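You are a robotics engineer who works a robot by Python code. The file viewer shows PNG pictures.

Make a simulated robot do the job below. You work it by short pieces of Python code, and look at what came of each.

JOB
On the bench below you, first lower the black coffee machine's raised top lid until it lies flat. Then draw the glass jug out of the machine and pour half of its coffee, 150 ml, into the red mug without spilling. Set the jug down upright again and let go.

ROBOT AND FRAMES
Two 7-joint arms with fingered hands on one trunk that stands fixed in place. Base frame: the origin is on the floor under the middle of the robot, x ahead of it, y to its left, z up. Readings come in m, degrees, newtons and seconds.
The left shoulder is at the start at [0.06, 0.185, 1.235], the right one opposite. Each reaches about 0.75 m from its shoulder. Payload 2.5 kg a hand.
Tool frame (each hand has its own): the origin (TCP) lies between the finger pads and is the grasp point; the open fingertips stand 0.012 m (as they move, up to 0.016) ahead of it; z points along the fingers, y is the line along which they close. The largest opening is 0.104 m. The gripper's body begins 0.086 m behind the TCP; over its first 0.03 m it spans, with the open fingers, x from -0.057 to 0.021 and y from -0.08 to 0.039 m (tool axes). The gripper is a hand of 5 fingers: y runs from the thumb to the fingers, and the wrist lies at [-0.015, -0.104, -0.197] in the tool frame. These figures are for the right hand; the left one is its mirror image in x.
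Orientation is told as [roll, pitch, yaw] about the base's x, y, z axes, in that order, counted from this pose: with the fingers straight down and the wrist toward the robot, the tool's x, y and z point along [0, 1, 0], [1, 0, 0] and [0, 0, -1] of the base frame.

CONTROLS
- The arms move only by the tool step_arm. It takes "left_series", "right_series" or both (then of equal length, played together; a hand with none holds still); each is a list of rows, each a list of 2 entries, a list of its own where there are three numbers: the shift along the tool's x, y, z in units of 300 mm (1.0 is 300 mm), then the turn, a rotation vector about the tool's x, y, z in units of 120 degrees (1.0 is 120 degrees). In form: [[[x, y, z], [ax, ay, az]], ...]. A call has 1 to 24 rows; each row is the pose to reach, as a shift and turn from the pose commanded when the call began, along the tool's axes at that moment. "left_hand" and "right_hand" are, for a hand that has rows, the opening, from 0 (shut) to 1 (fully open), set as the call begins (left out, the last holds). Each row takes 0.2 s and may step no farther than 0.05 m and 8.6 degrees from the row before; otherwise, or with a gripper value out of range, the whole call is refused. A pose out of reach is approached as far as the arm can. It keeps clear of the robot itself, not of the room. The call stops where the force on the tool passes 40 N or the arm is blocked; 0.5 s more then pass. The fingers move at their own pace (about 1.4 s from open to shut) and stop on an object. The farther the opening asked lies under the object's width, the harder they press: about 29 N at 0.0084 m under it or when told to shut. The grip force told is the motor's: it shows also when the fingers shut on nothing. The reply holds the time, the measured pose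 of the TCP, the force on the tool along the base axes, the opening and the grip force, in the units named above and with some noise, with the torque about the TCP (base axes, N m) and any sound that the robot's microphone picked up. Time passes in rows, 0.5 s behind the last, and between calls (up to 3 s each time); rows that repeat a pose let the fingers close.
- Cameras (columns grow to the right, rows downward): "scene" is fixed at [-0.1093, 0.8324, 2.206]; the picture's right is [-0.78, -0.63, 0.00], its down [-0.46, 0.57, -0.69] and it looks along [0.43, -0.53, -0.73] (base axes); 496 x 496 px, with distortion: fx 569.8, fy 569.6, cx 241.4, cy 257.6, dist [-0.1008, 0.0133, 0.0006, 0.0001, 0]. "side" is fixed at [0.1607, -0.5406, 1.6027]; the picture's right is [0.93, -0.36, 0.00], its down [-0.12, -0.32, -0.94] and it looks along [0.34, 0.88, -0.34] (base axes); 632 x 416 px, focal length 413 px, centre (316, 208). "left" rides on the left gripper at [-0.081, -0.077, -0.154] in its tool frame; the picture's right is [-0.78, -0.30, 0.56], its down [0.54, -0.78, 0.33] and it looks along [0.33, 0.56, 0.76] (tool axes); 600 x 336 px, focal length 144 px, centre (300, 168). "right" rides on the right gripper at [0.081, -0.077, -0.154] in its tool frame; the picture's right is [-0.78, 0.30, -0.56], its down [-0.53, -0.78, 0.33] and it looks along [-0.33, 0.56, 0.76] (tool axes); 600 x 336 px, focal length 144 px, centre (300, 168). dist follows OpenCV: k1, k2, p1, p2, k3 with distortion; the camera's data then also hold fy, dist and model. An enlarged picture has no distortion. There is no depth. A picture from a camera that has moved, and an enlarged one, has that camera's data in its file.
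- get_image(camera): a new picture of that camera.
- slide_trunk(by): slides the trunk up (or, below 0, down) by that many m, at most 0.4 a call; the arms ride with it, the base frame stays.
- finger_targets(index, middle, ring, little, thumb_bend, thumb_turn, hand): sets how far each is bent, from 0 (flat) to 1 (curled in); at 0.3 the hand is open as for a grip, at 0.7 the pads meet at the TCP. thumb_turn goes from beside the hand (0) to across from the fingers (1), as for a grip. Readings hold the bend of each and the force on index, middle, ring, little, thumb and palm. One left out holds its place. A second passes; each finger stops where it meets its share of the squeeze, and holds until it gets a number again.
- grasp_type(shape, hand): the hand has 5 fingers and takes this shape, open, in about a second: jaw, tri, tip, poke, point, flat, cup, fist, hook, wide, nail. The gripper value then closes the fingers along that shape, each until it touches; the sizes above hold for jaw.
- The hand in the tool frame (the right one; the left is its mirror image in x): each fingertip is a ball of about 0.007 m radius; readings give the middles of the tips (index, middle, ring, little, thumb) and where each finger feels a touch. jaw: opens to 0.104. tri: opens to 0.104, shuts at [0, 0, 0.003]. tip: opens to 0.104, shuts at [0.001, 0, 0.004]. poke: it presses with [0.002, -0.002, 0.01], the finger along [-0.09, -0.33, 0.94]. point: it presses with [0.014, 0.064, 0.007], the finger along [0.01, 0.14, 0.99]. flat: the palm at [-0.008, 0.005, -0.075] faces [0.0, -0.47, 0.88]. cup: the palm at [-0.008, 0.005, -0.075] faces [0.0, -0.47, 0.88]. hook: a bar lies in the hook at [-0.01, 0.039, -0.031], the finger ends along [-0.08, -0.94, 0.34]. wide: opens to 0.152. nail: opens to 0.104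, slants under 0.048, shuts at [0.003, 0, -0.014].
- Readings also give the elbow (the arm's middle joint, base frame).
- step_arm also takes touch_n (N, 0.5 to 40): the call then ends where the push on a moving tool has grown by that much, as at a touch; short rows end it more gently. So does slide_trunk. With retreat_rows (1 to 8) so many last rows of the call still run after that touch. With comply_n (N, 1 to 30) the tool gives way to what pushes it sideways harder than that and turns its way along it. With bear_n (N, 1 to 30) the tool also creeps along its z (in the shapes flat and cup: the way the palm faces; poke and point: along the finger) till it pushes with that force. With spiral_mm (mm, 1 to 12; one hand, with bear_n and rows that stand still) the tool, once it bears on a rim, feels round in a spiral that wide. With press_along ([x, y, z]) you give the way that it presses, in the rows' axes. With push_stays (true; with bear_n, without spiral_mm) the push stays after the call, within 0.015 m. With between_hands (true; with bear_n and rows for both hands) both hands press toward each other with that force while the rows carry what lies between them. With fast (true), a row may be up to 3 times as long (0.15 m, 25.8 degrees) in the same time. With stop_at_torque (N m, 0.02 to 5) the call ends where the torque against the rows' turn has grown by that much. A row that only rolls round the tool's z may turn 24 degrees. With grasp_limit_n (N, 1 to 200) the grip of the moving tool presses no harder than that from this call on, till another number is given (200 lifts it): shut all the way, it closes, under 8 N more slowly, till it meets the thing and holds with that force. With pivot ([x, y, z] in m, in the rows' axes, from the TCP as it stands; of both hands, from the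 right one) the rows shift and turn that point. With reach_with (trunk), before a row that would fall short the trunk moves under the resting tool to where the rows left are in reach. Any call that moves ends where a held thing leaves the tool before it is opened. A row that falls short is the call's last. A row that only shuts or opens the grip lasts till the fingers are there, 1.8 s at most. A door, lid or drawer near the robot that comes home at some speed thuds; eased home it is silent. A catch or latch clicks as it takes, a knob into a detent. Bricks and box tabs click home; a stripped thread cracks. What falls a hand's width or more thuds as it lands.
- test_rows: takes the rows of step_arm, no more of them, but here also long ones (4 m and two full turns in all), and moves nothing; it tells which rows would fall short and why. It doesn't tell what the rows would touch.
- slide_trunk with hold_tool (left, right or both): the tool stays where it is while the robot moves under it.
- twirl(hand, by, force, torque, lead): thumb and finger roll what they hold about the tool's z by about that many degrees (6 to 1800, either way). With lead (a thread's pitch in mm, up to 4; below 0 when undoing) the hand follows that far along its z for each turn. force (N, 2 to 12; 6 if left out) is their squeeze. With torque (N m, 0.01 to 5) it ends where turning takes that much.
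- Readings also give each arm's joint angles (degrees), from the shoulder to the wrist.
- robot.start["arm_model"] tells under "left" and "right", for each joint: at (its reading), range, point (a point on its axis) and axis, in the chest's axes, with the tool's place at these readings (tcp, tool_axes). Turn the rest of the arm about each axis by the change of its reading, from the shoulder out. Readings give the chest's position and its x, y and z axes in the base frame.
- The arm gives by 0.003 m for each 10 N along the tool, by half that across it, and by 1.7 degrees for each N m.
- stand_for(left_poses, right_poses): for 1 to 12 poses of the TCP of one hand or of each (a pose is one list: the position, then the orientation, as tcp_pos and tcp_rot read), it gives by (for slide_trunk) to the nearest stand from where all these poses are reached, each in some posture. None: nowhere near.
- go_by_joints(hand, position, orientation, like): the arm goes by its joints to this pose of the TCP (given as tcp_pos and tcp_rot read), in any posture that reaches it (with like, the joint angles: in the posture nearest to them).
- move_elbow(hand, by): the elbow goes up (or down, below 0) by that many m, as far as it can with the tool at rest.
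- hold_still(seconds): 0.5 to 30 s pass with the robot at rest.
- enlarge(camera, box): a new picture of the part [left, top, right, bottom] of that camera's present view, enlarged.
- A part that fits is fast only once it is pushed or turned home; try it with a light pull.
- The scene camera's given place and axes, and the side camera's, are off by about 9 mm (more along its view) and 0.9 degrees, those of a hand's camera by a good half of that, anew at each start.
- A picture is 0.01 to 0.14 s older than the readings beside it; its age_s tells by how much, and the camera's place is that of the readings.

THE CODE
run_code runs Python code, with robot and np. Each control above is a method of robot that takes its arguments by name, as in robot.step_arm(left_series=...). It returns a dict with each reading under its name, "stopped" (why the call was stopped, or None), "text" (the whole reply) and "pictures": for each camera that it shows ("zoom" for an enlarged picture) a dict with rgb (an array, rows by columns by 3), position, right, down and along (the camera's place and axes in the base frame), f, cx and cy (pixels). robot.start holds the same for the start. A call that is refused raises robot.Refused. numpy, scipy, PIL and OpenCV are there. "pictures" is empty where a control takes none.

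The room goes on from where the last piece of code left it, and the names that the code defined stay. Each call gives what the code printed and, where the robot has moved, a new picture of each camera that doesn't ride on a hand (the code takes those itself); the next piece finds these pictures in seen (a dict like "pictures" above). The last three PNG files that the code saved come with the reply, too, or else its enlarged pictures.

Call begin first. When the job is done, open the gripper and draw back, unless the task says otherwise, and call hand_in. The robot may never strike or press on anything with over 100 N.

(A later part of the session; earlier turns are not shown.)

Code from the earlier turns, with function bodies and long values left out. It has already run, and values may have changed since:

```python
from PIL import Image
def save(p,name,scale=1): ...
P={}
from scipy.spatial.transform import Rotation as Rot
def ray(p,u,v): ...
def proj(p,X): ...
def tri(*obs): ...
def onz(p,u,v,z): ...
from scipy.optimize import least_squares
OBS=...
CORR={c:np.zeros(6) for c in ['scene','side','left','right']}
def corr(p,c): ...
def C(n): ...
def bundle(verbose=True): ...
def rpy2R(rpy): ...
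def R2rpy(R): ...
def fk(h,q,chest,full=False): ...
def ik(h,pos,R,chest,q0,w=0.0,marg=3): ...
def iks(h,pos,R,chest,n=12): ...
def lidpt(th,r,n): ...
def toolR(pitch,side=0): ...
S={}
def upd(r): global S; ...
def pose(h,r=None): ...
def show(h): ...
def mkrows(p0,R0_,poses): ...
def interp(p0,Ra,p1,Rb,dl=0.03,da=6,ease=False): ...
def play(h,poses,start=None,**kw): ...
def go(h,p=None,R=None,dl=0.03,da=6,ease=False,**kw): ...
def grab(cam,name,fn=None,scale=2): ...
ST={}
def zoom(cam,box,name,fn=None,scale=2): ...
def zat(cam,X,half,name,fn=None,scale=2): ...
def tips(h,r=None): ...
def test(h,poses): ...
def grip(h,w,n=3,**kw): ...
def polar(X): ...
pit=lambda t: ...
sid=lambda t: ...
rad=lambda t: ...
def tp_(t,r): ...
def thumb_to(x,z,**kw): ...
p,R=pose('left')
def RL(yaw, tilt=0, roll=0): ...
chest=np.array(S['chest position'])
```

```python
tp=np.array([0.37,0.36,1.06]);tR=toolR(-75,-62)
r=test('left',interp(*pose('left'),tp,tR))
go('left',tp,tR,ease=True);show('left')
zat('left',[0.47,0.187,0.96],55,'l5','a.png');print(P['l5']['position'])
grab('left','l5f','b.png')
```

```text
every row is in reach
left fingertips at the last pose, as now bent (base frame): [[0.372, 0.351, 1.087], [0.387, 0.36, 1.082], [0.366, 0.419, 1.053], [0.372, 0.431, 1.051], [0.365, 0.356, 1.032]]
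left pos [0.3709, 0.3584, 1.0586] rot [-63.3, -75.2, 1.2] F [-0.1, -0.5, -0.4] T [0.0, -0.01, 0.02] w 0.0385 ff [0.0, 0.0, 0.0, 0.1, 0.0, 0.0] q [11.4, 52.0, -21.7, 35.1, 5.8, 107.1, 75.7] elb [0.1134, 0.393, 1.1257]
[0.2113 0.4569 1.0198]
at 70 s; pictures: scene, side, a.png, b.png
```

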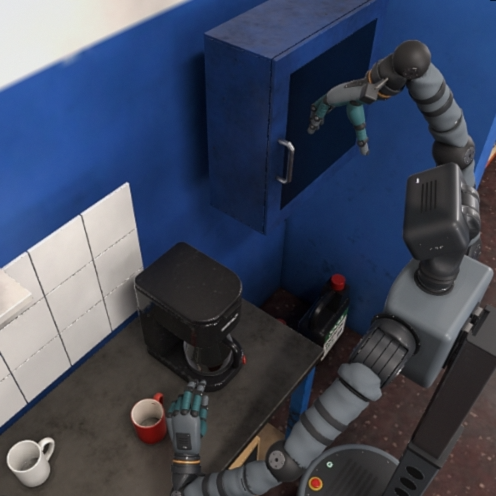

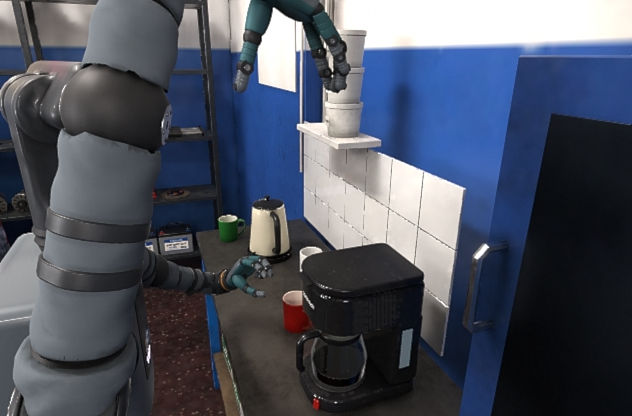

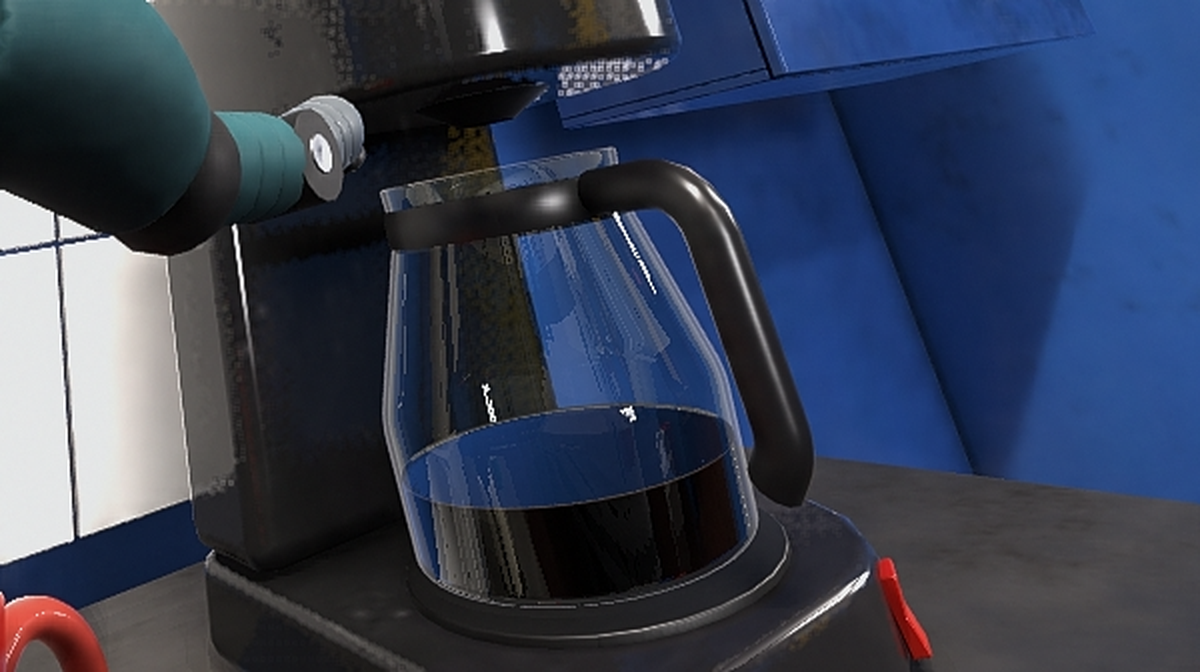

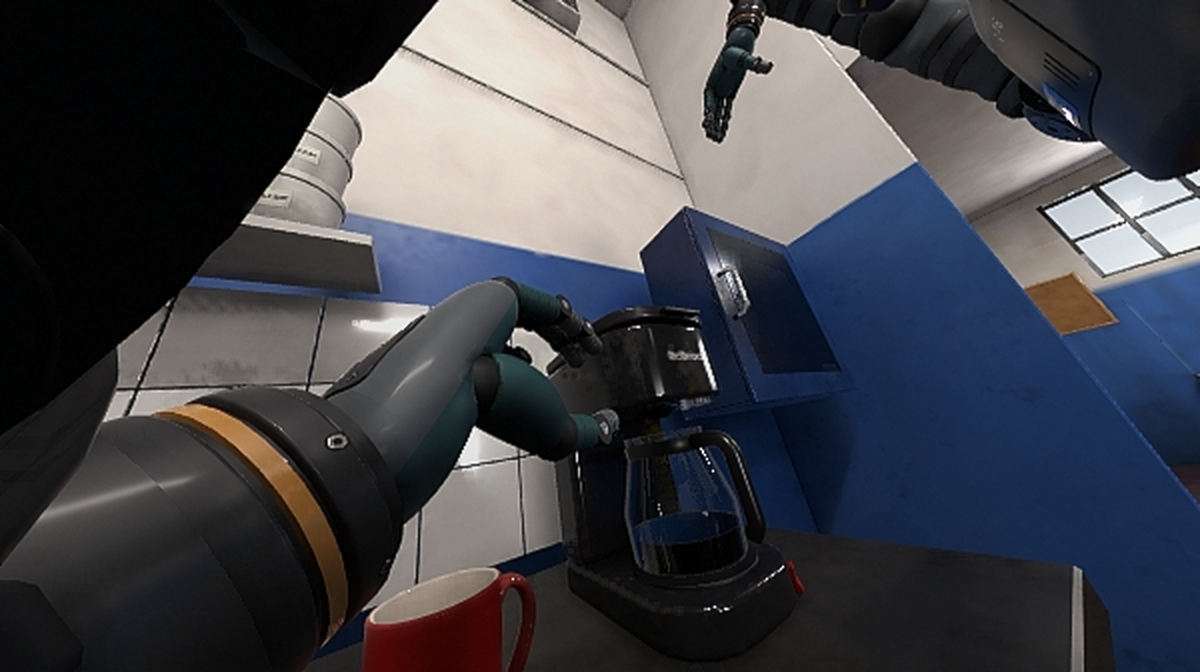

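```python
OBS['sw'].append(('l5',905/2,608/2))
PT=bundle(False);print(PT['sw'],CORR['left'])
ang=np.linspace(0,2*np.pi,721)
def circ(c,r,z): return np.stack([c[0]+r*np.cos(ang),c[1]+r*np.sin(ang),np.full_like(ang,z)],1)
def cdist(n,u,v,c,r,z,q=None):
    q=q or C(n);uv=proj(q,circ(c,r,z));a=uv[:-1];b=uv[1:];x=np.array([u,v])
    t=np.clip(((x-a)*(b-a)).sum(1)/((b-a)**2).sum(1),0,1)
    d=np.linalg.norm(a+(b-a)*t[:,None]-x,axis=1).min()
    return d*np.linalg.norm(np.array([c[0],c[1],z])-q['position'])/q['f']*1000
CP={'liq':[('l5',404,470),('l5',728,430),('l5',540,505),('l5',640,406),('l5',470,424),('sd1',400,415),('sd1',771,435),('sd1',590,566),('sd1',490,323),('sd1',450,520),('sd1',730,522)],
'plate':[('l5',406,585),('l5',790,550),('l5',580,640),('l5',460,630),('sd1',376,505),('sd1',600,660),('sd1',740,610),('sd1',420,605),('sc1',490,636),('sc1',330,572),('sc1',660,560)],
'bot':[('l5',413,565),('l5',757,520),('l5',560,608),('sd1',595,630),('sd1',440,583),('sd1',720,592),('sc1',490,605),('sc1',360,565),('sc1',620,560)],
'rim':[('l5',380,191),('l5',617,147),('sd1',600,265),('sd1',470,236)],
'kink':[('l5',383,425),('l5',727,378),('sd1',388,365),('sd1',787,390),('sc1',262,355)],
'bandb':[('l5',392,250),('sd1',600,331),('sd1',480,295),('sd1',720,292),('l5',520,228)]}
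ks=list(CP)
def res(x):
    return [cdist(n,u/2,v/2,x[:2],x[2+2*i],x[3+2*i]) for i,k in enumerate(ks) for n,u,v in CP[k]]
s=least_squares(res,[.505,.187,.06,.92,.07,.885,.064,.885,.048,1.02,.066,.94,.05,1.0],diff_step=1e-4,loss='soft_l1')
print(s.x[:2],{k:s.x[2+2*i:4+2*i].round(4).tolist() for i,k in enumerate(ks)});print(np.round(s.fun,1))
JC=s.x[:2];JP={k:s.x[2+2*i:4+2*i] for i,k in enumerate(ks)}
def ony(p,u,v,y):
    o,d=ray(p,u,v); return o+d*(y-o[1])/d[1]
for nm,pts in {'l5':[(600,189),(650,184),(690,195),(712,235),(745,330),(783,440),(778,475)],'sd1':[(450,243),(380,252),(330,277),(311,320),(307,400),(306,460),(320,494)],'sc1':[(620,318),(690,360),(725,410),(732,480),(733,530),(718,550)]}.items():
    print(nm,np.array([ony(C(nm),u/2,v/2,0.187) for u,v in pts]).round(4).tolist())
```

```text
[0.4264 0.1293 0.8693] [ 0.0051 -0.0003 -0.0046 -0.0087  0.0041 -0.0052]
[0.5042 0.1874] {'liq': [0.0612, 0.9215], 'plate': [0.0677, 0.8891], 'bot': [0.061, 0.8949], 'rim': [0.0519, 1.024], 'kink': [0.0657, 0.9401], 'bandb': [0.0504, 1.0015]}
[0.6 1.2 0.4 0.7 2.7 0.3 0.4 0.6 0.7 0.4 0.1 0.3 2.5 0.1 0.5 0.8 0.6 1.2 2.  0.2 3.  0.7 3.4 0.2 0.3 0.4 1.6 0.2 0.5 1.7 0.3 0.  0.2 2.1 1.1 0.  0.
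 0.4 0.1 0.3 0.9 0.5 0.2 0.3 0.8]
l5 [[0.4513, 0.187, 1.0098], [0.4283, 0.187, 1.0089], [0.4135, 0.187, 1.0036], [0.4099, 0.187, 0.9908], [0.4088, 0.187, 0.9627], [0.4077, 0.187, 0.9328], [0.4132, 0.187, 0.9231]]
sd1 [[0.4554, 0.187, 1.0079], [0.4319, 0.187, 1.0106], [0.4155, 0.187, 1.0057], [0.4092, 0.187, 0.9912], [0.4078, 0.187, 0.9611], [0.4073, 0.187, 0.9378], [0.412, 0.187, 0.923]]
sc1 [[0.4502, 0.187, 1.0035], [0.4243, 0.187, 1.0061], [0.4116, 0.187, 0.9931], [0.4089, 0.187, 0.9602], [0.4084, 0.187, 0.9345], [0.414, 0.187, 0.9184]]
at 70 s; pictures: none, as the robot has not moved
```

```python
tp=np.array([0.37,0.38,1.13])
xv=tp-C('sd1')['position'];xv/=np.linalg.norm(xv)
zv=np.array([1,-0.1,-0.2]);zv-=xv*(zv@xv);zv/=np.linalg.norm(zv)
tR=np.stack([xv,np.cross(zv,xv),zv],1)
r=test('left',interp(*pose('left'),tp,tR))
go('left',tp,tR,ease=True);show('left')
upd(robot.grasp_type(shape='hook',hand='left'))
ims=[];HK={}
for w in (1.0,0.66,0.33,0.0):
    grip('left',w,n=4);print(w,S['left_grip_width'],S['left_bend'],S['left_fingertips'],S['left_finger forces'])
    p,R=pose('left');q=zat('side',p-R[:,2]*0.06,36,'hk%d'%int(w*100));ims.append(q['rgb'])
Image.fromarray(np.vstack([np.hstack(ims[:2]),np.hstack(ims[2:])])).save('a.png')
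```

```text
every row is in reach
left fingertips at the last pose, as now bent (base frame): [[0.378, 0.382, 1.158], [0.381, 0.397, 1.149], [0.321, 0.414, 1.12], [0.316, 0.426, 1.114], [0.367, 0.368, 1.105]]
left pos [0.3698, 0.3789, 1.1308] rot [-76.1, -62.9, 62.0] F [0.2, -0.8, -0.2] T [-0.01, 0.03, 0.01] w 0.0385 ff [0.0, 0.0, 0.0, 0.0, 0.1, 0.0] q [-50.1, 43.1, 23.6, 109.7, 47.7, 46.5, 30.9] elb [-0.0737, 0.3754, 1.1547]
1.0 0.0398 [0.59, 0.52, 0.58, 0.68, 0.76, 0.13] [[-0.0079, 0.0318, -0.017], [0.0095, 0.0363, -0.0111], [0.0278, 0.0313, -0.0157], [0.0465, 0.0211, -0.0318], [-0.0494, 0.0492, -0.0425]] [0.0, 0.1, 0.1, 0.1, 0.1, 0.1]
0.66 0.0262 [0.76, 0.74, 0.75, 0.78, 0.79, 0.13] [[-0.0079, 0.0155, -0.0267], [0.0105, 0.0177, -0.0214], [0.0269, 0.0139, -0.0262], [0.0453, 0.0078, -0.0396], [-0.0491, 0.0481, -0.0425]] [0.0, 0.1, 0.0, 0.0, 0.0, 0.1]
0.33 0.0133 [0.85, 0.84, 0.84, 0.86, 0.74, 0.13] [[-0.0066, 0.0085, -0.0403], [0.0095, 0.0093, -0.0359], [0.0267, 0.0047, -0.0416], [0.0443, 0.001, -0.0511], [-0.0486, 0.0491, -0.042]] [0.1, 0.1, 0.0, 0.1, 0.0, 0.1]
0.0 0.0004 [1.0, 0.98, 0.96, 0.95, 0.81, 0.13] [[-0.0079, 0.0017, -0.0587], [0.0101, 0.0021, -0.0548], [0.0272, 0.0, -0.0588], [0.0447, -0.0019, -0.0624], [-0.0402, 0.0526, -0.0432]] [0.0, 0.1, 0.0, 0.1, 0.0, 0.1]
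at 80 s; pictures: scene, side, a.png
```

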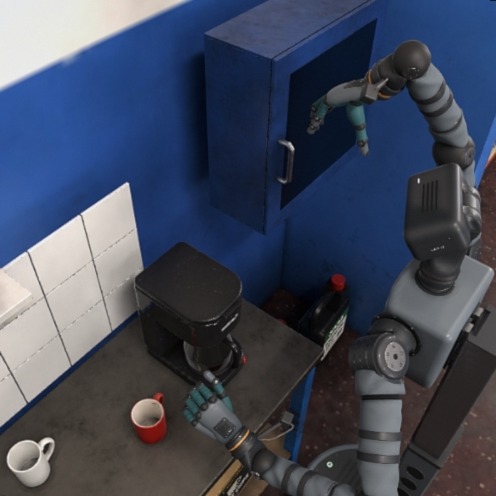

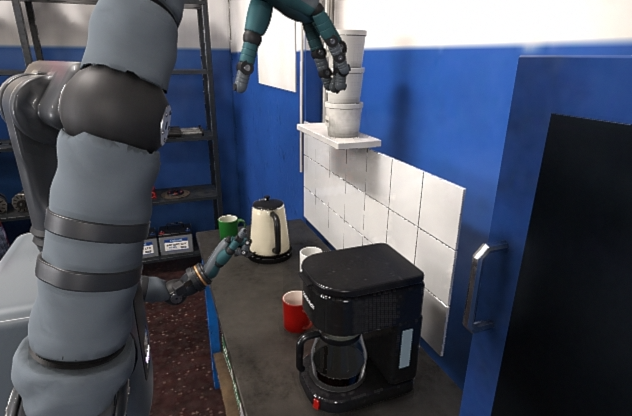

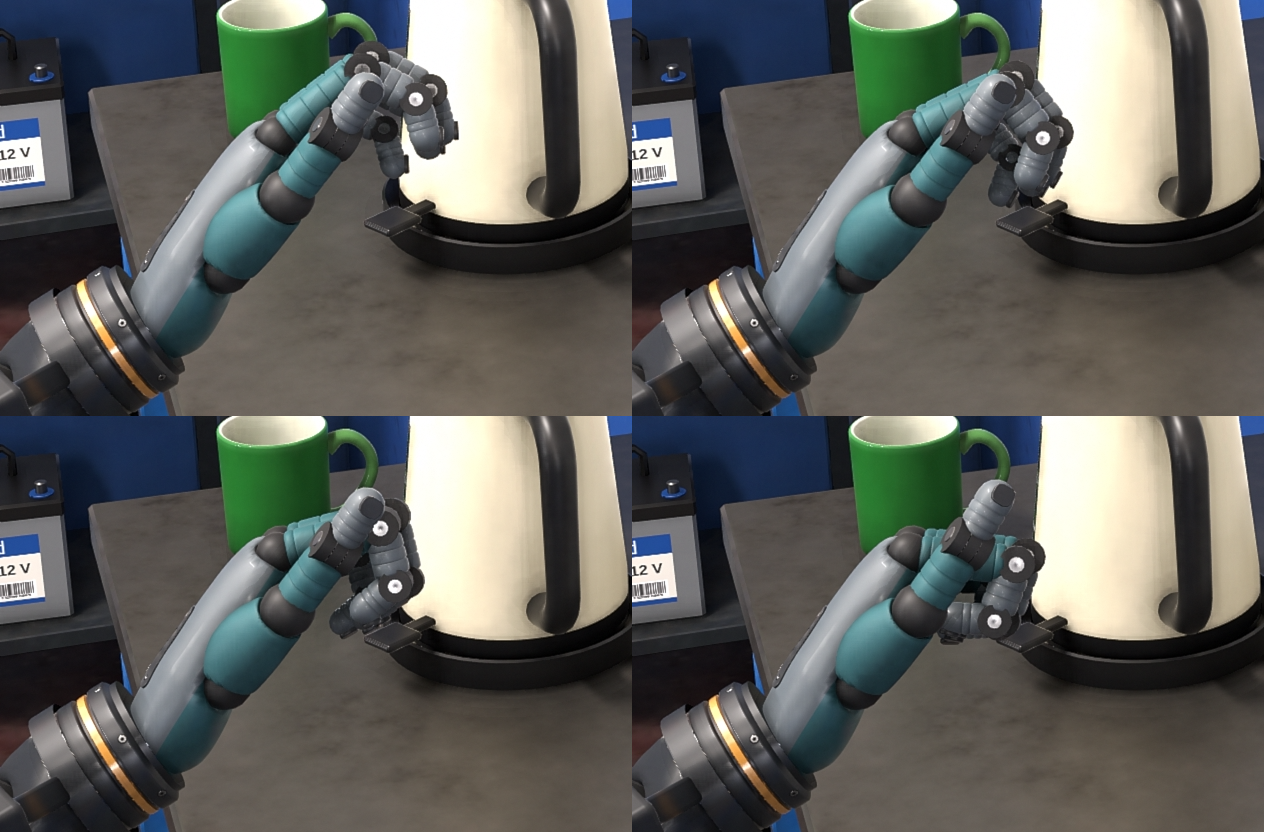

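```python
def ontool(n,u,v,x,h='left'):
    p,R=pose(h,ST[n]);o,d=ray(C(n),u,v);o=R.T@(o-p);d=R.T@d;return (o+d*(x-o[0])/d[0])
J={'hk100':[(272,132),(362,68),(417,99),(428,143)],'hk66':[(272,133),(376,88),(411,138),(398,180)],'hk33':[(272,131),(380,111),(395,170),(352,197)],'hk0':[(272,131),(384,149),(361,205),(316,200)]}
FJ={}
for n in J:
    FJ[n]=np.array([ontool(n,u,v,-0.012)[1:] for u,v in J[n]]);print(n,(FJ[n]*1000).round(1).tolist(),np.linalg.norm(np.diff(FJ[n],axis=0),axis=1).round(4))
print([ (ontool('hk100',u,v,-0.005)[1:]*1000).round() for u,v in [(255,125),(215,165),(185,205),(135,290),(180,358),(215,335),(232,295)]])
upd(robot.grasp_type(shape='jaw',hand='left'))
ims=[]
for w in (1.0,0.5,0.15,0.0):
    grip('left',w,n=4);print(w,S['left_grip_width'],S['left_bend'],S['left_fingertips'])
    p,R=pose('left');q=zat('side',p-R[:,2]*0.05,36,'jw%d'%int(w*100));ims.append(q['rgb'])
Image.fromarray(np.vstack([np.hstack(ims[:2]),np.hstack(ims[2:])])).save('a.png')
```

```text
hk100 [[30.0, -80.3], [59.7, -45.2], [48.3, -21.0], [29.9, -14.8]] [0.046  0.0268 0.0193]
hk66 [[29.6, -80.3], [51.7, -38.6], [31.5, -22.2], [13.4, -26.1]] [0.0472 0.026  0.0185]
hk33 [[30.4, -80.3], [42.0, -36.1], [17.5, -27.7], [5.0, -44.7]] [0.0457 0.0259 0.0211]
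hk0 [[30.4, -80.3], [26.1, -33.1], [1.9, -40.7], [2.7, -59.6]] [0.0475 0.0254 0.0189]
[array([ 33., -88.]), array([  15., -103.]), array([  -3., -114.]), array([ -40., -131.]), array([ -67., -110.]), array([-56., -97.]), array([-39., -91.])]
1.0 0.1015 [0.31, 0.3, 0.3, 0.33, 0.3, 0.97] [[-0.006, 0.0591, 0.0035], [0.0111, 0.0591, 0.0047], [0.027, 0.0592, 0.001], [0.0416, 0.0547, -0.0173], [0.0002, -0.0594, 0.0019]]
0.5 0.0511 [0.5, 0.5, 0.5, 0.5, 0.51, 1.0] [[-0.0056, 0.0323, 0.0038], [0.0098, 0.033, 0.0037], [0.0268, 0.0346, 0.0007], [0.0415, 0.035, -0.0114], [0.0, -0.0338, 0.0033]]
0.15 0.0161 [0.64, 0.64, 0.64, 0.64, 0.64, 1.0] [[-0.006, 0.0152, 0.0038], [0.0103, 0.0143, 0.0037], [0.0271, 0.0141, 0.0], [0.0416, 0.0171, -0.0129], [-0.0002, -0.016, 0.0034]]
0.0 0.0 [0.72, 0.71, 0.71, 0.71, 0.75, 1.0] [[-0.0075, -0.0007, 0.0033], [0.0127, 0.0007, 0.0027], [0.0274, 0.0038, -0.0002], [0.0428, 0.0062, -0.0123], [0.0014, 0.0061, -0.0019]]
at 88 s; pictures: scene, side, a.png
```

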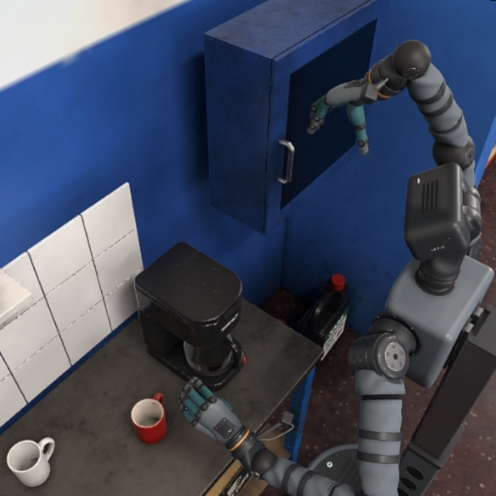

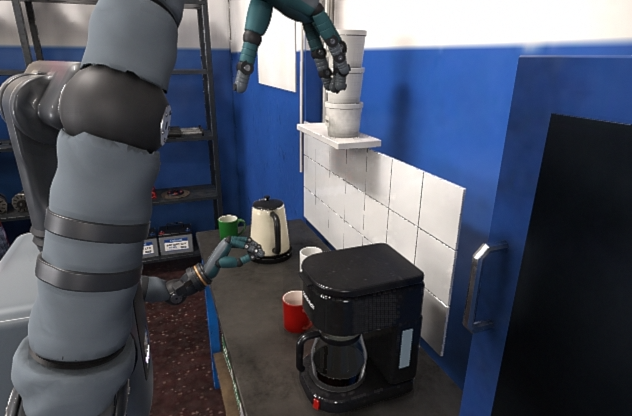

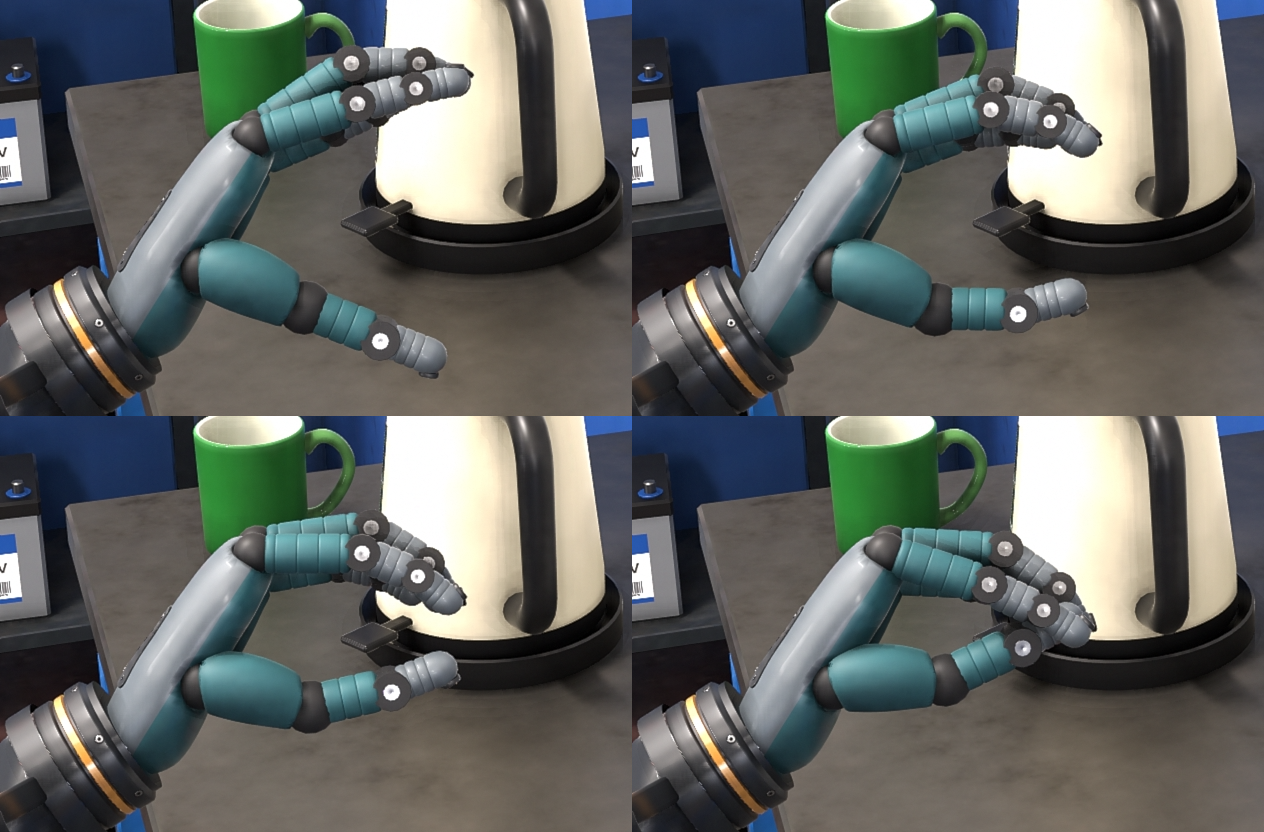

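```python
upd(robot.grasp_type(shape='hook',hand='left'))
ims=[]
def snap(nm):
    print(nm,S['left_shape'],S['left_bend'],(np.array(S['left_fingertips'])*1000).round().tolist())
    p,R=pose('left');q=zat('side',p-R[:,2]*0.05+R[:,1]*0.02,30,nm);ims.append(q['rgb'])
upd(robot.finger_targets(hand='left',little=0.0));snap('ft0')
upd(robot.finger_targets(hand='left',index=0.8,middle=0.8,ring=0.8));snap('ft1')
upd(robot.finger_targets(hand='left',index=0.87,middle=0.87,ring=0.87));snap('ft2')
upd(robot.finger_targets(hand='left',index=0.93,middle=0.93,ring=0.93));snap('ft3')
upd(robot.finger_targets(hand='left',index=1.0,middle=1.0,ring=1.0));snap('ft4')
upd(robot.finger_targets(hand='left',little=0.7,thumb_bend=0.3));snap('ft5')
Image.fromarray(np.vstack([np.hstack(ims[:2]),np.hstack(ims[2:4]),np.hstack(ims[4:])])).save('a.png')
```

```text
ft0 fingers [0.59, 0.52, 0.58, 0.38, 0.77, 0.14] [[-8.0, 33.0, -16.0], [10.0, 37.0, -11.0], [28.0, 31.0, -16.0], [51.0, 52.0, -25.0], [-49.0, 48.0, -41.0]]
ft1 fingers [0.73, 0.74, 0.76, 0.09, 0.77, 0.14] [[-6.0, 10.0, -7.0], [10.0, 5.0, -9.0], [27.0, -1.0, -14.0], [53.0, 71.0, -32.0], [-49.0, 48.0, -41.0]]
ft2 fingers [0.87, 0.87, 0.87, 0.01, 0.77, 0.14] [[-4.0, -16.0, -30.0], [10.0, -14.0, -32.0], [24.0, -17.0, -36.0], [55.0, 75.0, -36.0], [-49.0, 48.0, -41.0]]
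ft3 fingers [0.93, 0.93, 0.93, 0.01, 0.77, 0.14] [[-5.0, -14.0, -46.0], [9.0, -12.0, -45.0], [24.0, -17.0, -50.0], [55.0, 75.0, -36.0], [-49.0, 48.0, -41.0]]
ft4 fingers [1.0, 1.0, 1.0, 0.01, 0.77, 0.14] [[-6.0, -6.0, -57.0], [9.0, -7.0, -57.0], [25.0, -10.0, -61.0], [55.0, 75.0, -36.0], [-49.0, 48.0, -41.0]]
ft5 fingers [1.0, 1.0, 1.0, 0.47, 0.34, 0.13] [[-6.0, -5.0, -58.0], [9.0, -7.0, -57.0], [25.0, -10.0, -61.0], [60.0, 36.0, -13.0], [-103.0, -32.0, -60.0]]
at 98 s; pictures: scene, side, a.png
```

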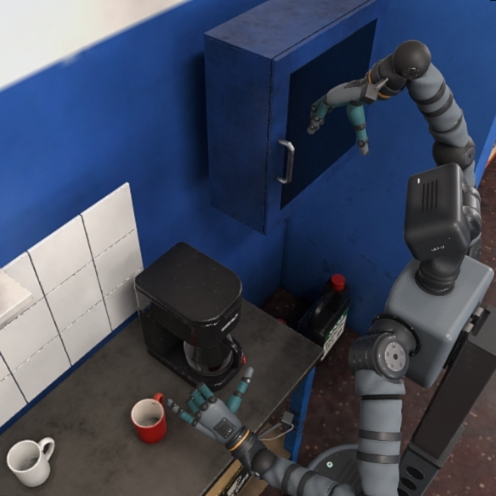

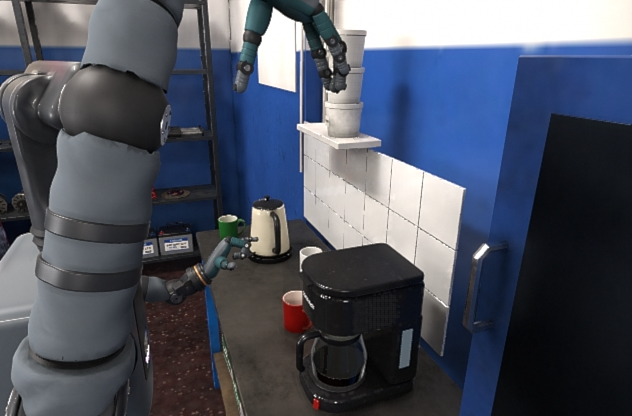

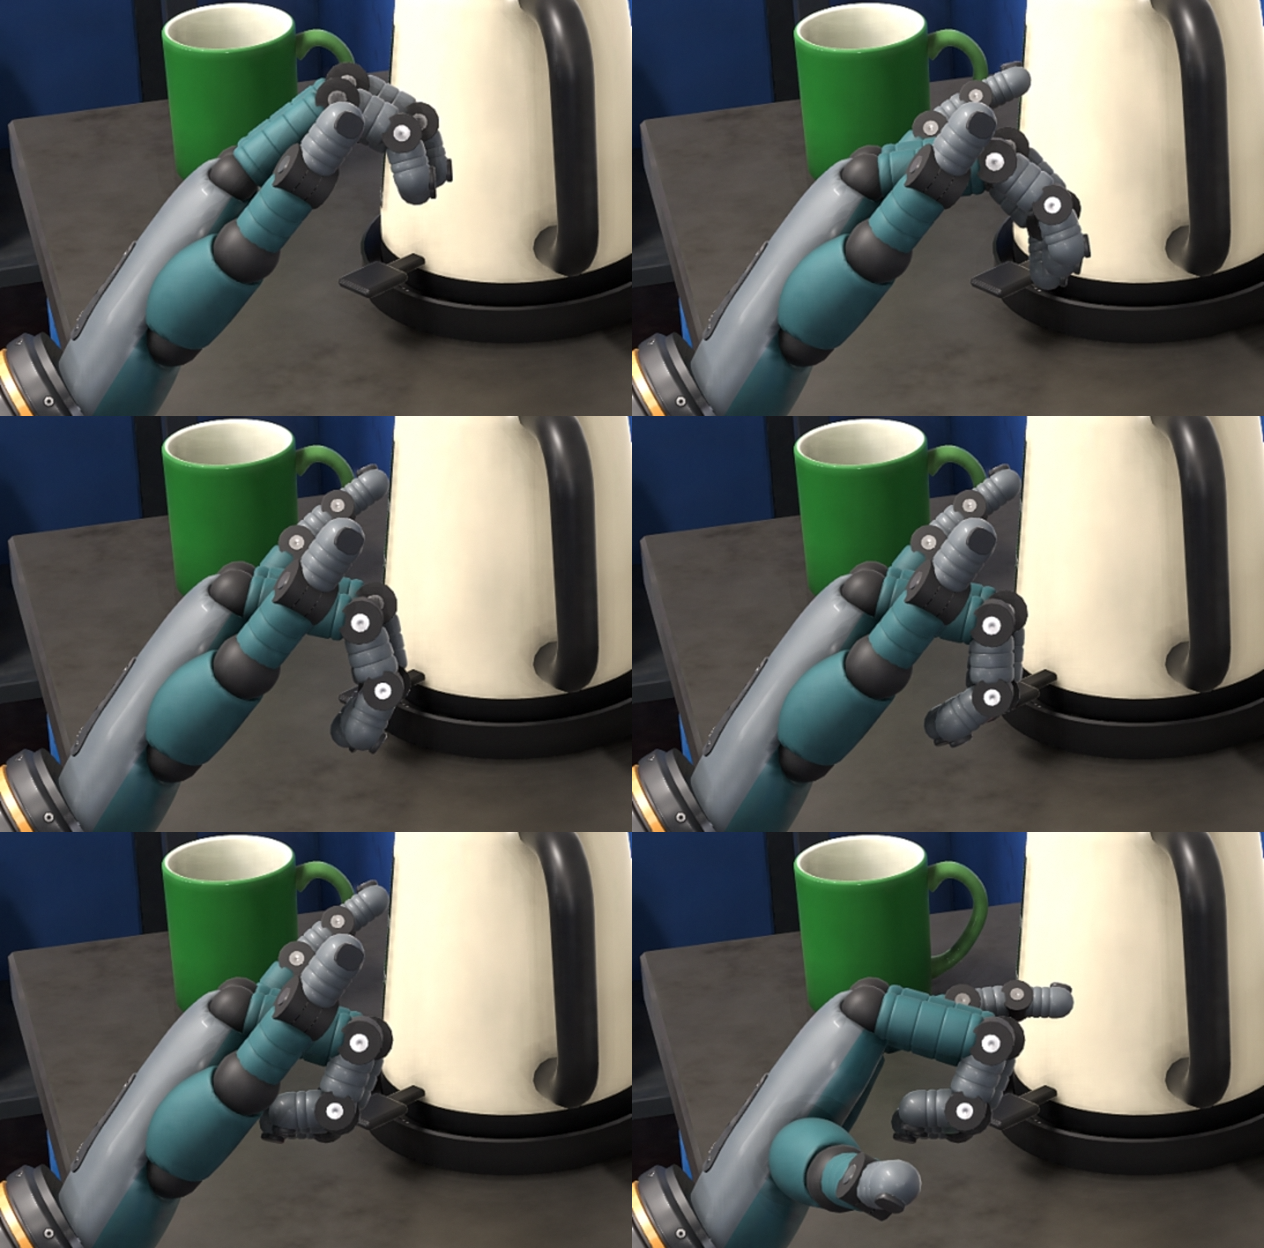

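```python
ims=[]
def ft(n=1,**kw):
    r=upd(robot.finger_targets(hand='left',**kw))
    if n>1: r=upd(robot.hold_still(seconds=n-1))
    return r
names=['index','middle','ring','little']
def snap(nm):
    print(nm,S['left_bend'],(np.array(S['left_fingertips'])*1000).round().tolist())
    p,R=pose('left');q=zat('side',p-R[:,2]*0.05+R[:,1]*0.015,23,nm);ims.append(q['rgb'])
for i,f in enumerate(names):
    for b in ((0.95,0.83) if i%2==0 else (0.83,0.95)):
        kw={g:(0.0 if j<i else b) for j,g in enumerate(names)}
        ft(3 if len(ims)%2==0 else 2,**kw);snap('%s%d'%(f,round(b*100)))
Image.fromarray(np.vstack([np.hstack(ims[0:2]),np.hstack(ims[2:4])])).save('a.png')
Image.fromarray(np.vstack([np.hstack(ims[4:6]),np.hstack(ims[6:8])])).save('b.png')
```

```text
index95 [0.95, 0.95, 0.95, 0.93, 0.36, 0.13] [[-5.0, -12.0, -49.0], [8.0, -13.0, -49.0], [25.0, -16.0, -54.0], [37.0, -17.0, -54.0], [-104.0, -38.0, -62.0]]
index83 [0.83, 0.83, 0.83, 0.83, 0.36, 0.13] [[-5.0, -15.0, -22.0], [10.0, -12.0, -23.0], [25.0, -15.0, -28.0], [39.0, -12.0, -34.0], [-104.0, -38.0, -62.0]]
middle83 [0.0, 0.83, 0.83, 0.83, 0.38, 0.15] [[-11.0, 96.0, -24.0], [10.0, -12.0, -23.0], [25.0, -15.0, -28.0], [39.0, -14.0, -34.0], [-104.0, -38.0, -62.0]]
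middle95 [0.0, 0.95, 0.95, 0.95, 0.37, 0.15] [[-11.0, 96.0, -24.0], [9.0, -12.0, -49.0], [24.0, -15.0, -55.0], [41.0, -16.0, -59.0], [-104.0, -38.0, -62.0]]
ring95 [0.0, 0.14, 0.95, 0.96, 0.3, 0.2] [[-11.0, 96.0, -24.0], [10.0, 87.0, -8.0], [24.0, -15.0, -55.0], [41.0, -16.0, -59.0], [-104.0, -38.0, -62.0]]
ring83 [0.0, 0.0, 0.83, 0.84, 0.3, 0.2] [[-11.0, 96.0, -24.0], [10.0, 105.0, -20.0], [25.0, -14.0, -27.0], [37.0, -15.0, -36.0], [-104.0, -38.0, -62.0]]
little83 [0.0, 0.0, 0.0, 0.83, 0.36, 0.17] [[-11.0, 96.0, -24.0], [10.0, 105.0, -20.0], [33.0, 97.0, -24.0], [40.0, -14.0, -34.0], [-104.0, -38.0, -62.0]]
little95 [0.0, 0.0, 0.0, 0.95, 0.36, 0.17] [[-11.0, 96.0, -24.0], [10.0, 105.0, -20.0], [33.0, 97.0, -24.0], [37.0, -14.0, -60.0], [-104.0, -38.0, -62.0]]
at 119 s; pictures: scene, side, a.png, b.png
```

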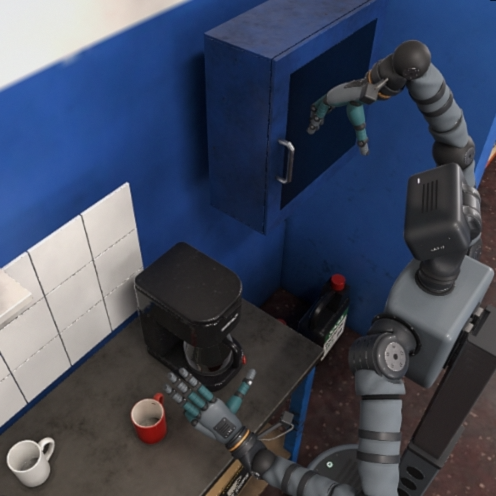

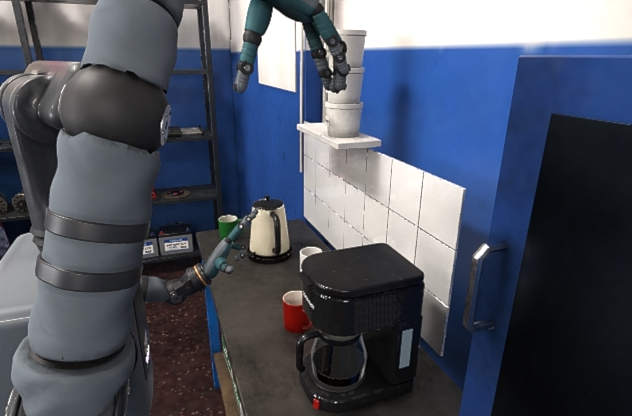

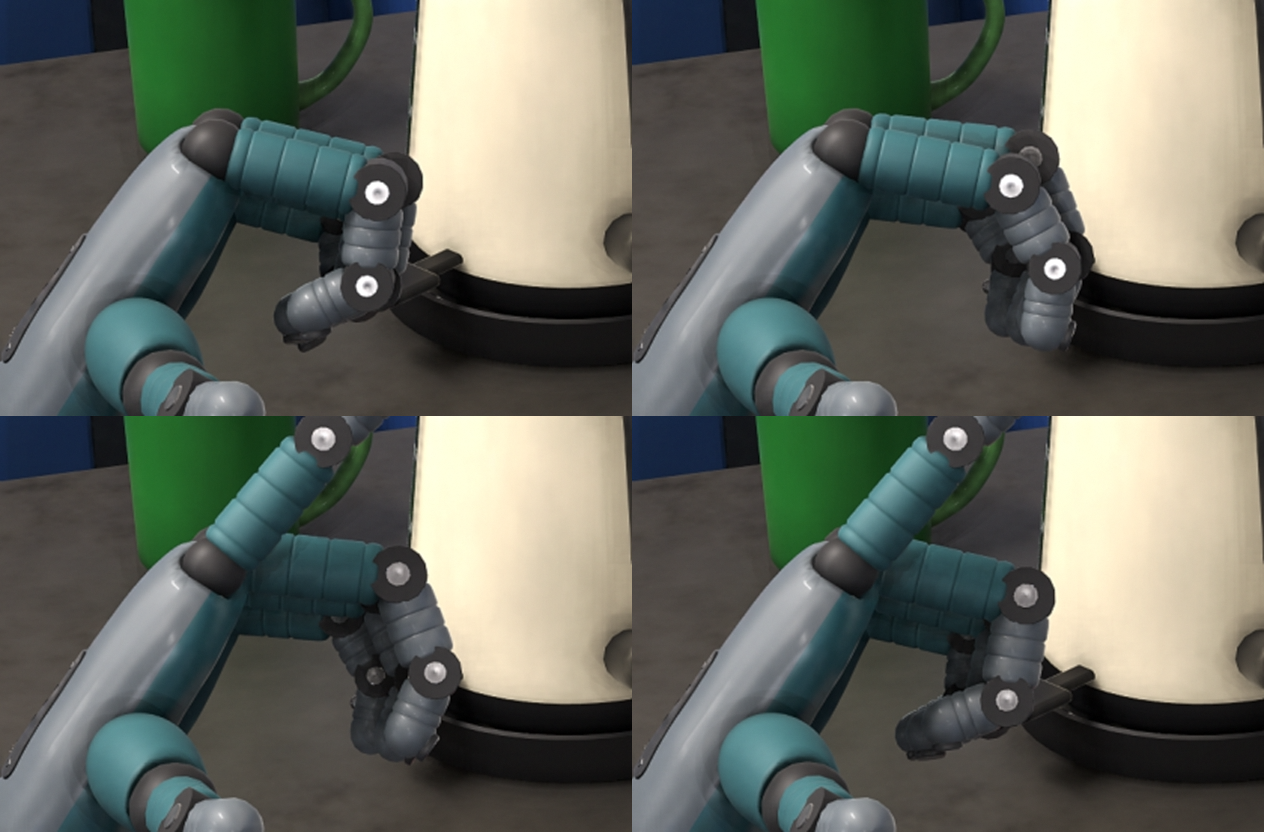

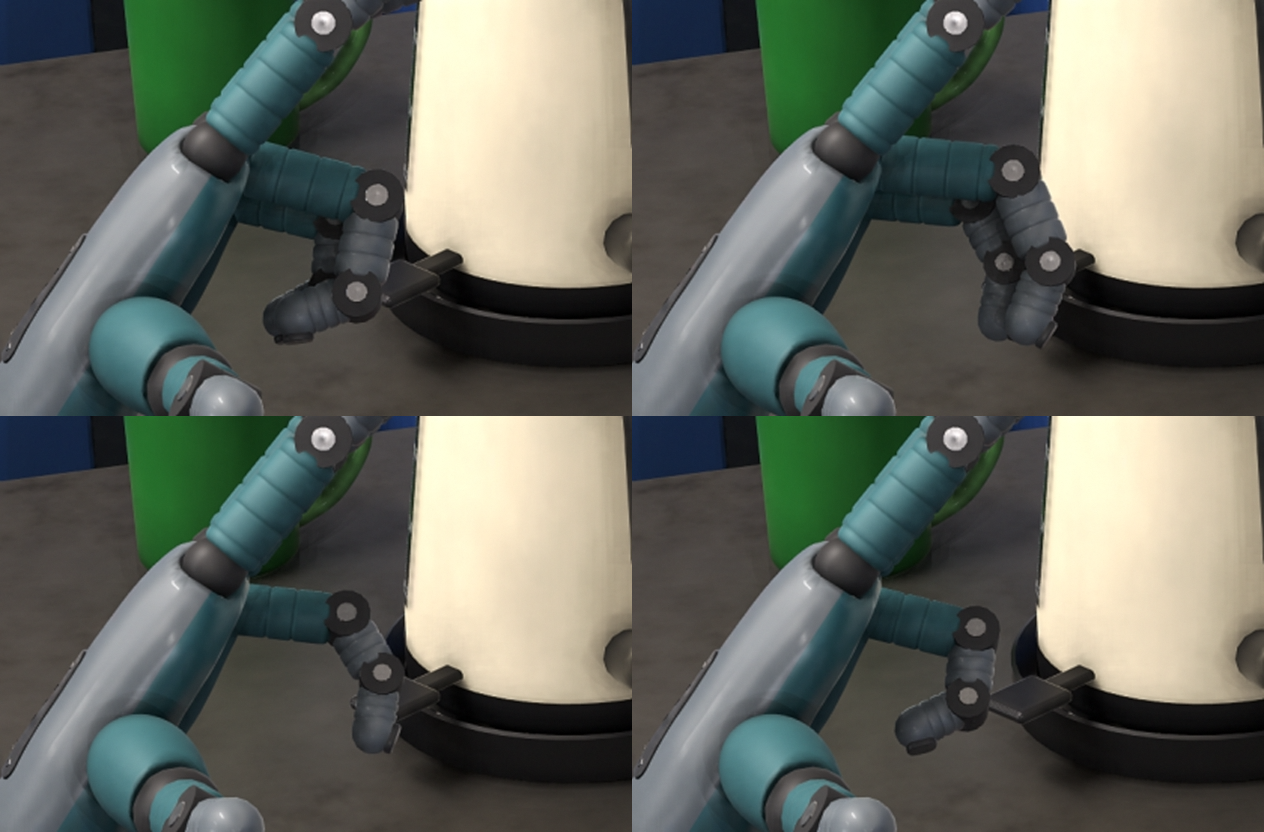

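```python
JJ={'index95':[(210,147),(377,192),(366,286),(298,315)],'index83':[(210,147),(379,186),(422,269),(417,325)],
'middle83':[(220,135),(398,157),(434,256),(410,320)],'middle95':[(220,135),(393,179),(375,283),(288,318)],
'ring95':[(215,155),(376,195),(357,292),(288,318)],'ring83':[(215,155),(381,170),(418,260),(398,322)],
'little83':[(215,185),(346,195),(382,257),(373,317)],'little95':[(215,185),(343,211),(336,279),(284,310)]}
XF={'index':[-0.009,-0.007,-0.006,-0.005],'middle':[0.010,0.010,0.0095,0.009],'ring':[0.029,0.027,0.026,0.025],'little':[0.047,0.043,0.041,0.039]}
FM={}
for n in JJ:
    f=n[:-2];A=np.array([ontool(n,u,v,x) for (u,v),x in zip(JJ[n],XF[f])])
    tip=np.array(ST[n]['left_fingertips'][names.index(f)])
    FM[n]=A;print(n,(A[:,1:]*1000).round(1).tolist(),((tip-A[3])*1000).round(1))
off=np.mean([np.array(ST[n]['left_fingertips'][names.index(n[:-2])])-FM[n][3] for n in JJ],0);off[0]=0;print(off)
for n in FM: FM[n]=FM[n]+off
RAD={'index':[.0085,.0078,.0075,.0073],'middle':[.0087,.008,.0077,.0075],'ring':[.0085,.0078,.0075,.0073],'little':[.007,.0066,.0063,.0063]}
def fpts(f,b):
    t=(b-0.83)/0.12;A=FM[f+'83']*(1-t)+FM[f+'95']*t
    s=np.linspace(0,3,22);return np.stack([np.interp(s,range(4),A[:,k]) for k in range(3)],1),np.interp(s,range(4),RAD[f])
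HP=np.array([[0.455,1.009],[0.430,1.0095],[0.421,1.008],[0.414,1.004],[0.410,0.997],[0.4085,0.988],[0.408,0.96],[0.408,0.936],[0.4095,0.928],[0.414,0.922]])
s_=np.linspace(0,len(HP)-1,120);HC=np.stack([np.interp(s_,range(len(HP)),HP[:,0]),np.full(120,0.187),np.interp(s_,range(len(HP)),HP[:,1])],1)
def rglass(z): return np.interp(z,[0.89,0.94,1.0,1.024],[0.062,0.066,0.0505,0.052])
def clear(p,R,b,fs=names):
    out=[]
    for f in fs:
        X,r=fpts(f,b if np.isscalar(b) else b[names.index(f)]);X=p+X@R.T
        dh=(np.linalg.norm(X[:,None]-HC[None],axis=2).min(1)-r-0.009).min()
        dg=((np.hypot(X[:,0]-JC[0],X[:,1]-JC[1])-rglass(X[:,2]))*0.97-r).min()
        out.append([dh,dg])
    return np.array(out)
from scipy.optimize import minimize
HB=np.array([0.408,0.187,0.0])
def hpose(phi,tilt,hy,hz,z):
    R=RL(phi)@Rot.from_euler('y',tilt,degrees=True).as_matrix()
    return np.array([0.408,0.187,z])-R@np.array([0,hy,hz]),R
for fs in (names[:3],names):
  for b in (0.83,0.89):
    for phi in (-45,-30,-15,0):
        f=lambda x:-clear(*hpose(phi,x[0]*1000,x[1],x[2],x[3]),b,fs).min()+0.5*max(0,abs(x[0])-0.015)+max(0,x[2]+0.03)+max(0,-0.005-x[1])
        best=min((minimize(f,[t0,-0.003,-0.045,0.976],method='Nelder-Mead',options={'xatol':1e-4,'fatol':1e-5,'initial_simplex':np.array([t0,-0.003,-0.045,0.976])+np.vstack([np.zeros(4),np.eye(4)*0.004])}) for t0 in (0,-0.008,0.008)),key=lambda s:s.fun)
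        x=best.x;print(len(fs),b,phi,(x*1000).round(1),(clear(*hpose(phi,x[0]*1000,x[1],x[2],x[3]),b,fs)*1000).round(1).tolist())
```

```text
index95 [[29.0, -79.6], [20.1, -34.0], [-5.6, -34.8], [-14.6, -52.4]] [-0.3  3.   3.3]
index83 [[29.0, -79.6], [21.7, -33.6], [0.0, -20.1], [-15.2, -20.2]] [ 0.1  0.3 -1.3]
middle83 [[33.0, -78.7], [30.4, -29.7], [3.8, -17.5], [-14.2, -22.5]] [ 1.3  2.5 -0.2]
middle95 [[33.0, -78.7], [24.2, -30.5], [-4.7, -33.0], [-15.9, -55.7]] [0.1 3.7 6.8]
ring95 [[27.8, -81.0], [19.8, -35.4], [-7.7, -38.3], [-16.1, -56.6]] [-1.1  1.2  1.3]
ring83 [[27.8, -81.0], [26.9, -34.6], [2.4, -22.1], [-15.2, -26.2]] [ 0.1  1.4 -0.7]
little83 [[19.7, -81.6], [19.4, -44.4], [2.5, -32.7], [-14.5, -33.7]] [ 1.3  0.7 -0. ]
little95 [[19.7, -81.6], [14.8, -44.8], [-4.6, -45.0], [-14.2, -58.7]] [-2.4  0.7 -0.9]
[0.     0.0017 0.001 ]
3 0.83 -45 [  3.3   5.3 -43.9 984.4] [[1.8, 13.9], [7.5, 1.7], [1.8, 4.4]]
3 0.83 -30 [  3.    3.3 -44.7 983.1] [[3.7, 13.2], [9.2, 3.7], [3.7, 5.8]]
3 0.83 -15 [  2.3   1.1 -43.5 983.3] [[3.8, 10.9], [7.7, 3.8], [3.8, 5.2]]
3 0.83 0 [ -1.7  -1.5 -42.9 982.2] [[4.3, 11.1], [7.0, 4.4], [4.3, 4.3]]
3 0.89 -45 [ -1.1   5.9 -47.9 984.1] [[1.1, 12.6], [4.0, 1.1], [1.1, 2.9]]
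3 0.89 -30 [ -1.3   4.9 -48.7 983. ] [[2.2, 12.7], [3.7, 2.1], [2.2, 3.6]]
3 0.89 -15 [ -3.1   4.  -50.5 980.9] [[4.0, 12.9], [4.6, 4.0], [4.1, 4.3]]
3 0.89 0 [ -2.9   4.2 -50.5 981.2] [[4.0, 11.1], [4.7, 4.0], [4.1, 4.2]]
4 0.83 -45 [ -9.5   5.6 -44.5 982.8] [[0.0, 15.1], [9.5, 0.4], [6.3, -0.0], [-0.0, 6.7]]
4 0.83 -30 [-10.   -0.3 -42.3 981. ] [[1.8, 15.3], [7.8, 3.3], [7.3, 1.8], [1.8, 6.6]]
4 0.83 -15 [-10.7  -0.4 -41.6 979. ] [[1.7, 14.0], [7.1, 3.9], [6.8, 1.6], [1.7, 5.7]]
4 0.83 0 [-13.3  -3.8 -40.8 979.1] [[2.4, 15.1], [5.7, 5.9], [6.3, 2.3], [2.3, 5.9]]
4 0.89 -45 [-10.2   4.3 -47.5 983. ] [[-0.4, 13.1], [3.4, -0.1], [4.2, -0.4], [-0.4, 5.2]]
4 0.89 -30 [-10.2   3.5 -48.  981.6] [[0.4, 14.1], [3.2, 1.5], [4.1, 0.4], [0.4, 5.5]]
4 0.89 -15 [-11.3   2.  -49.3 979.7] [[2.1, 15.0], [3.1, 4.4], [4.5, 2.1], [2.1, 5.4]]
4 0.89 0 [-11.4   2.  -49.2 978.8] [[2.1, 13.7], [3.1, 4.6], [4.5, 2.1], [2.1, 4.5]]
at 119 s; pictures: none, as the robot has not moved
```

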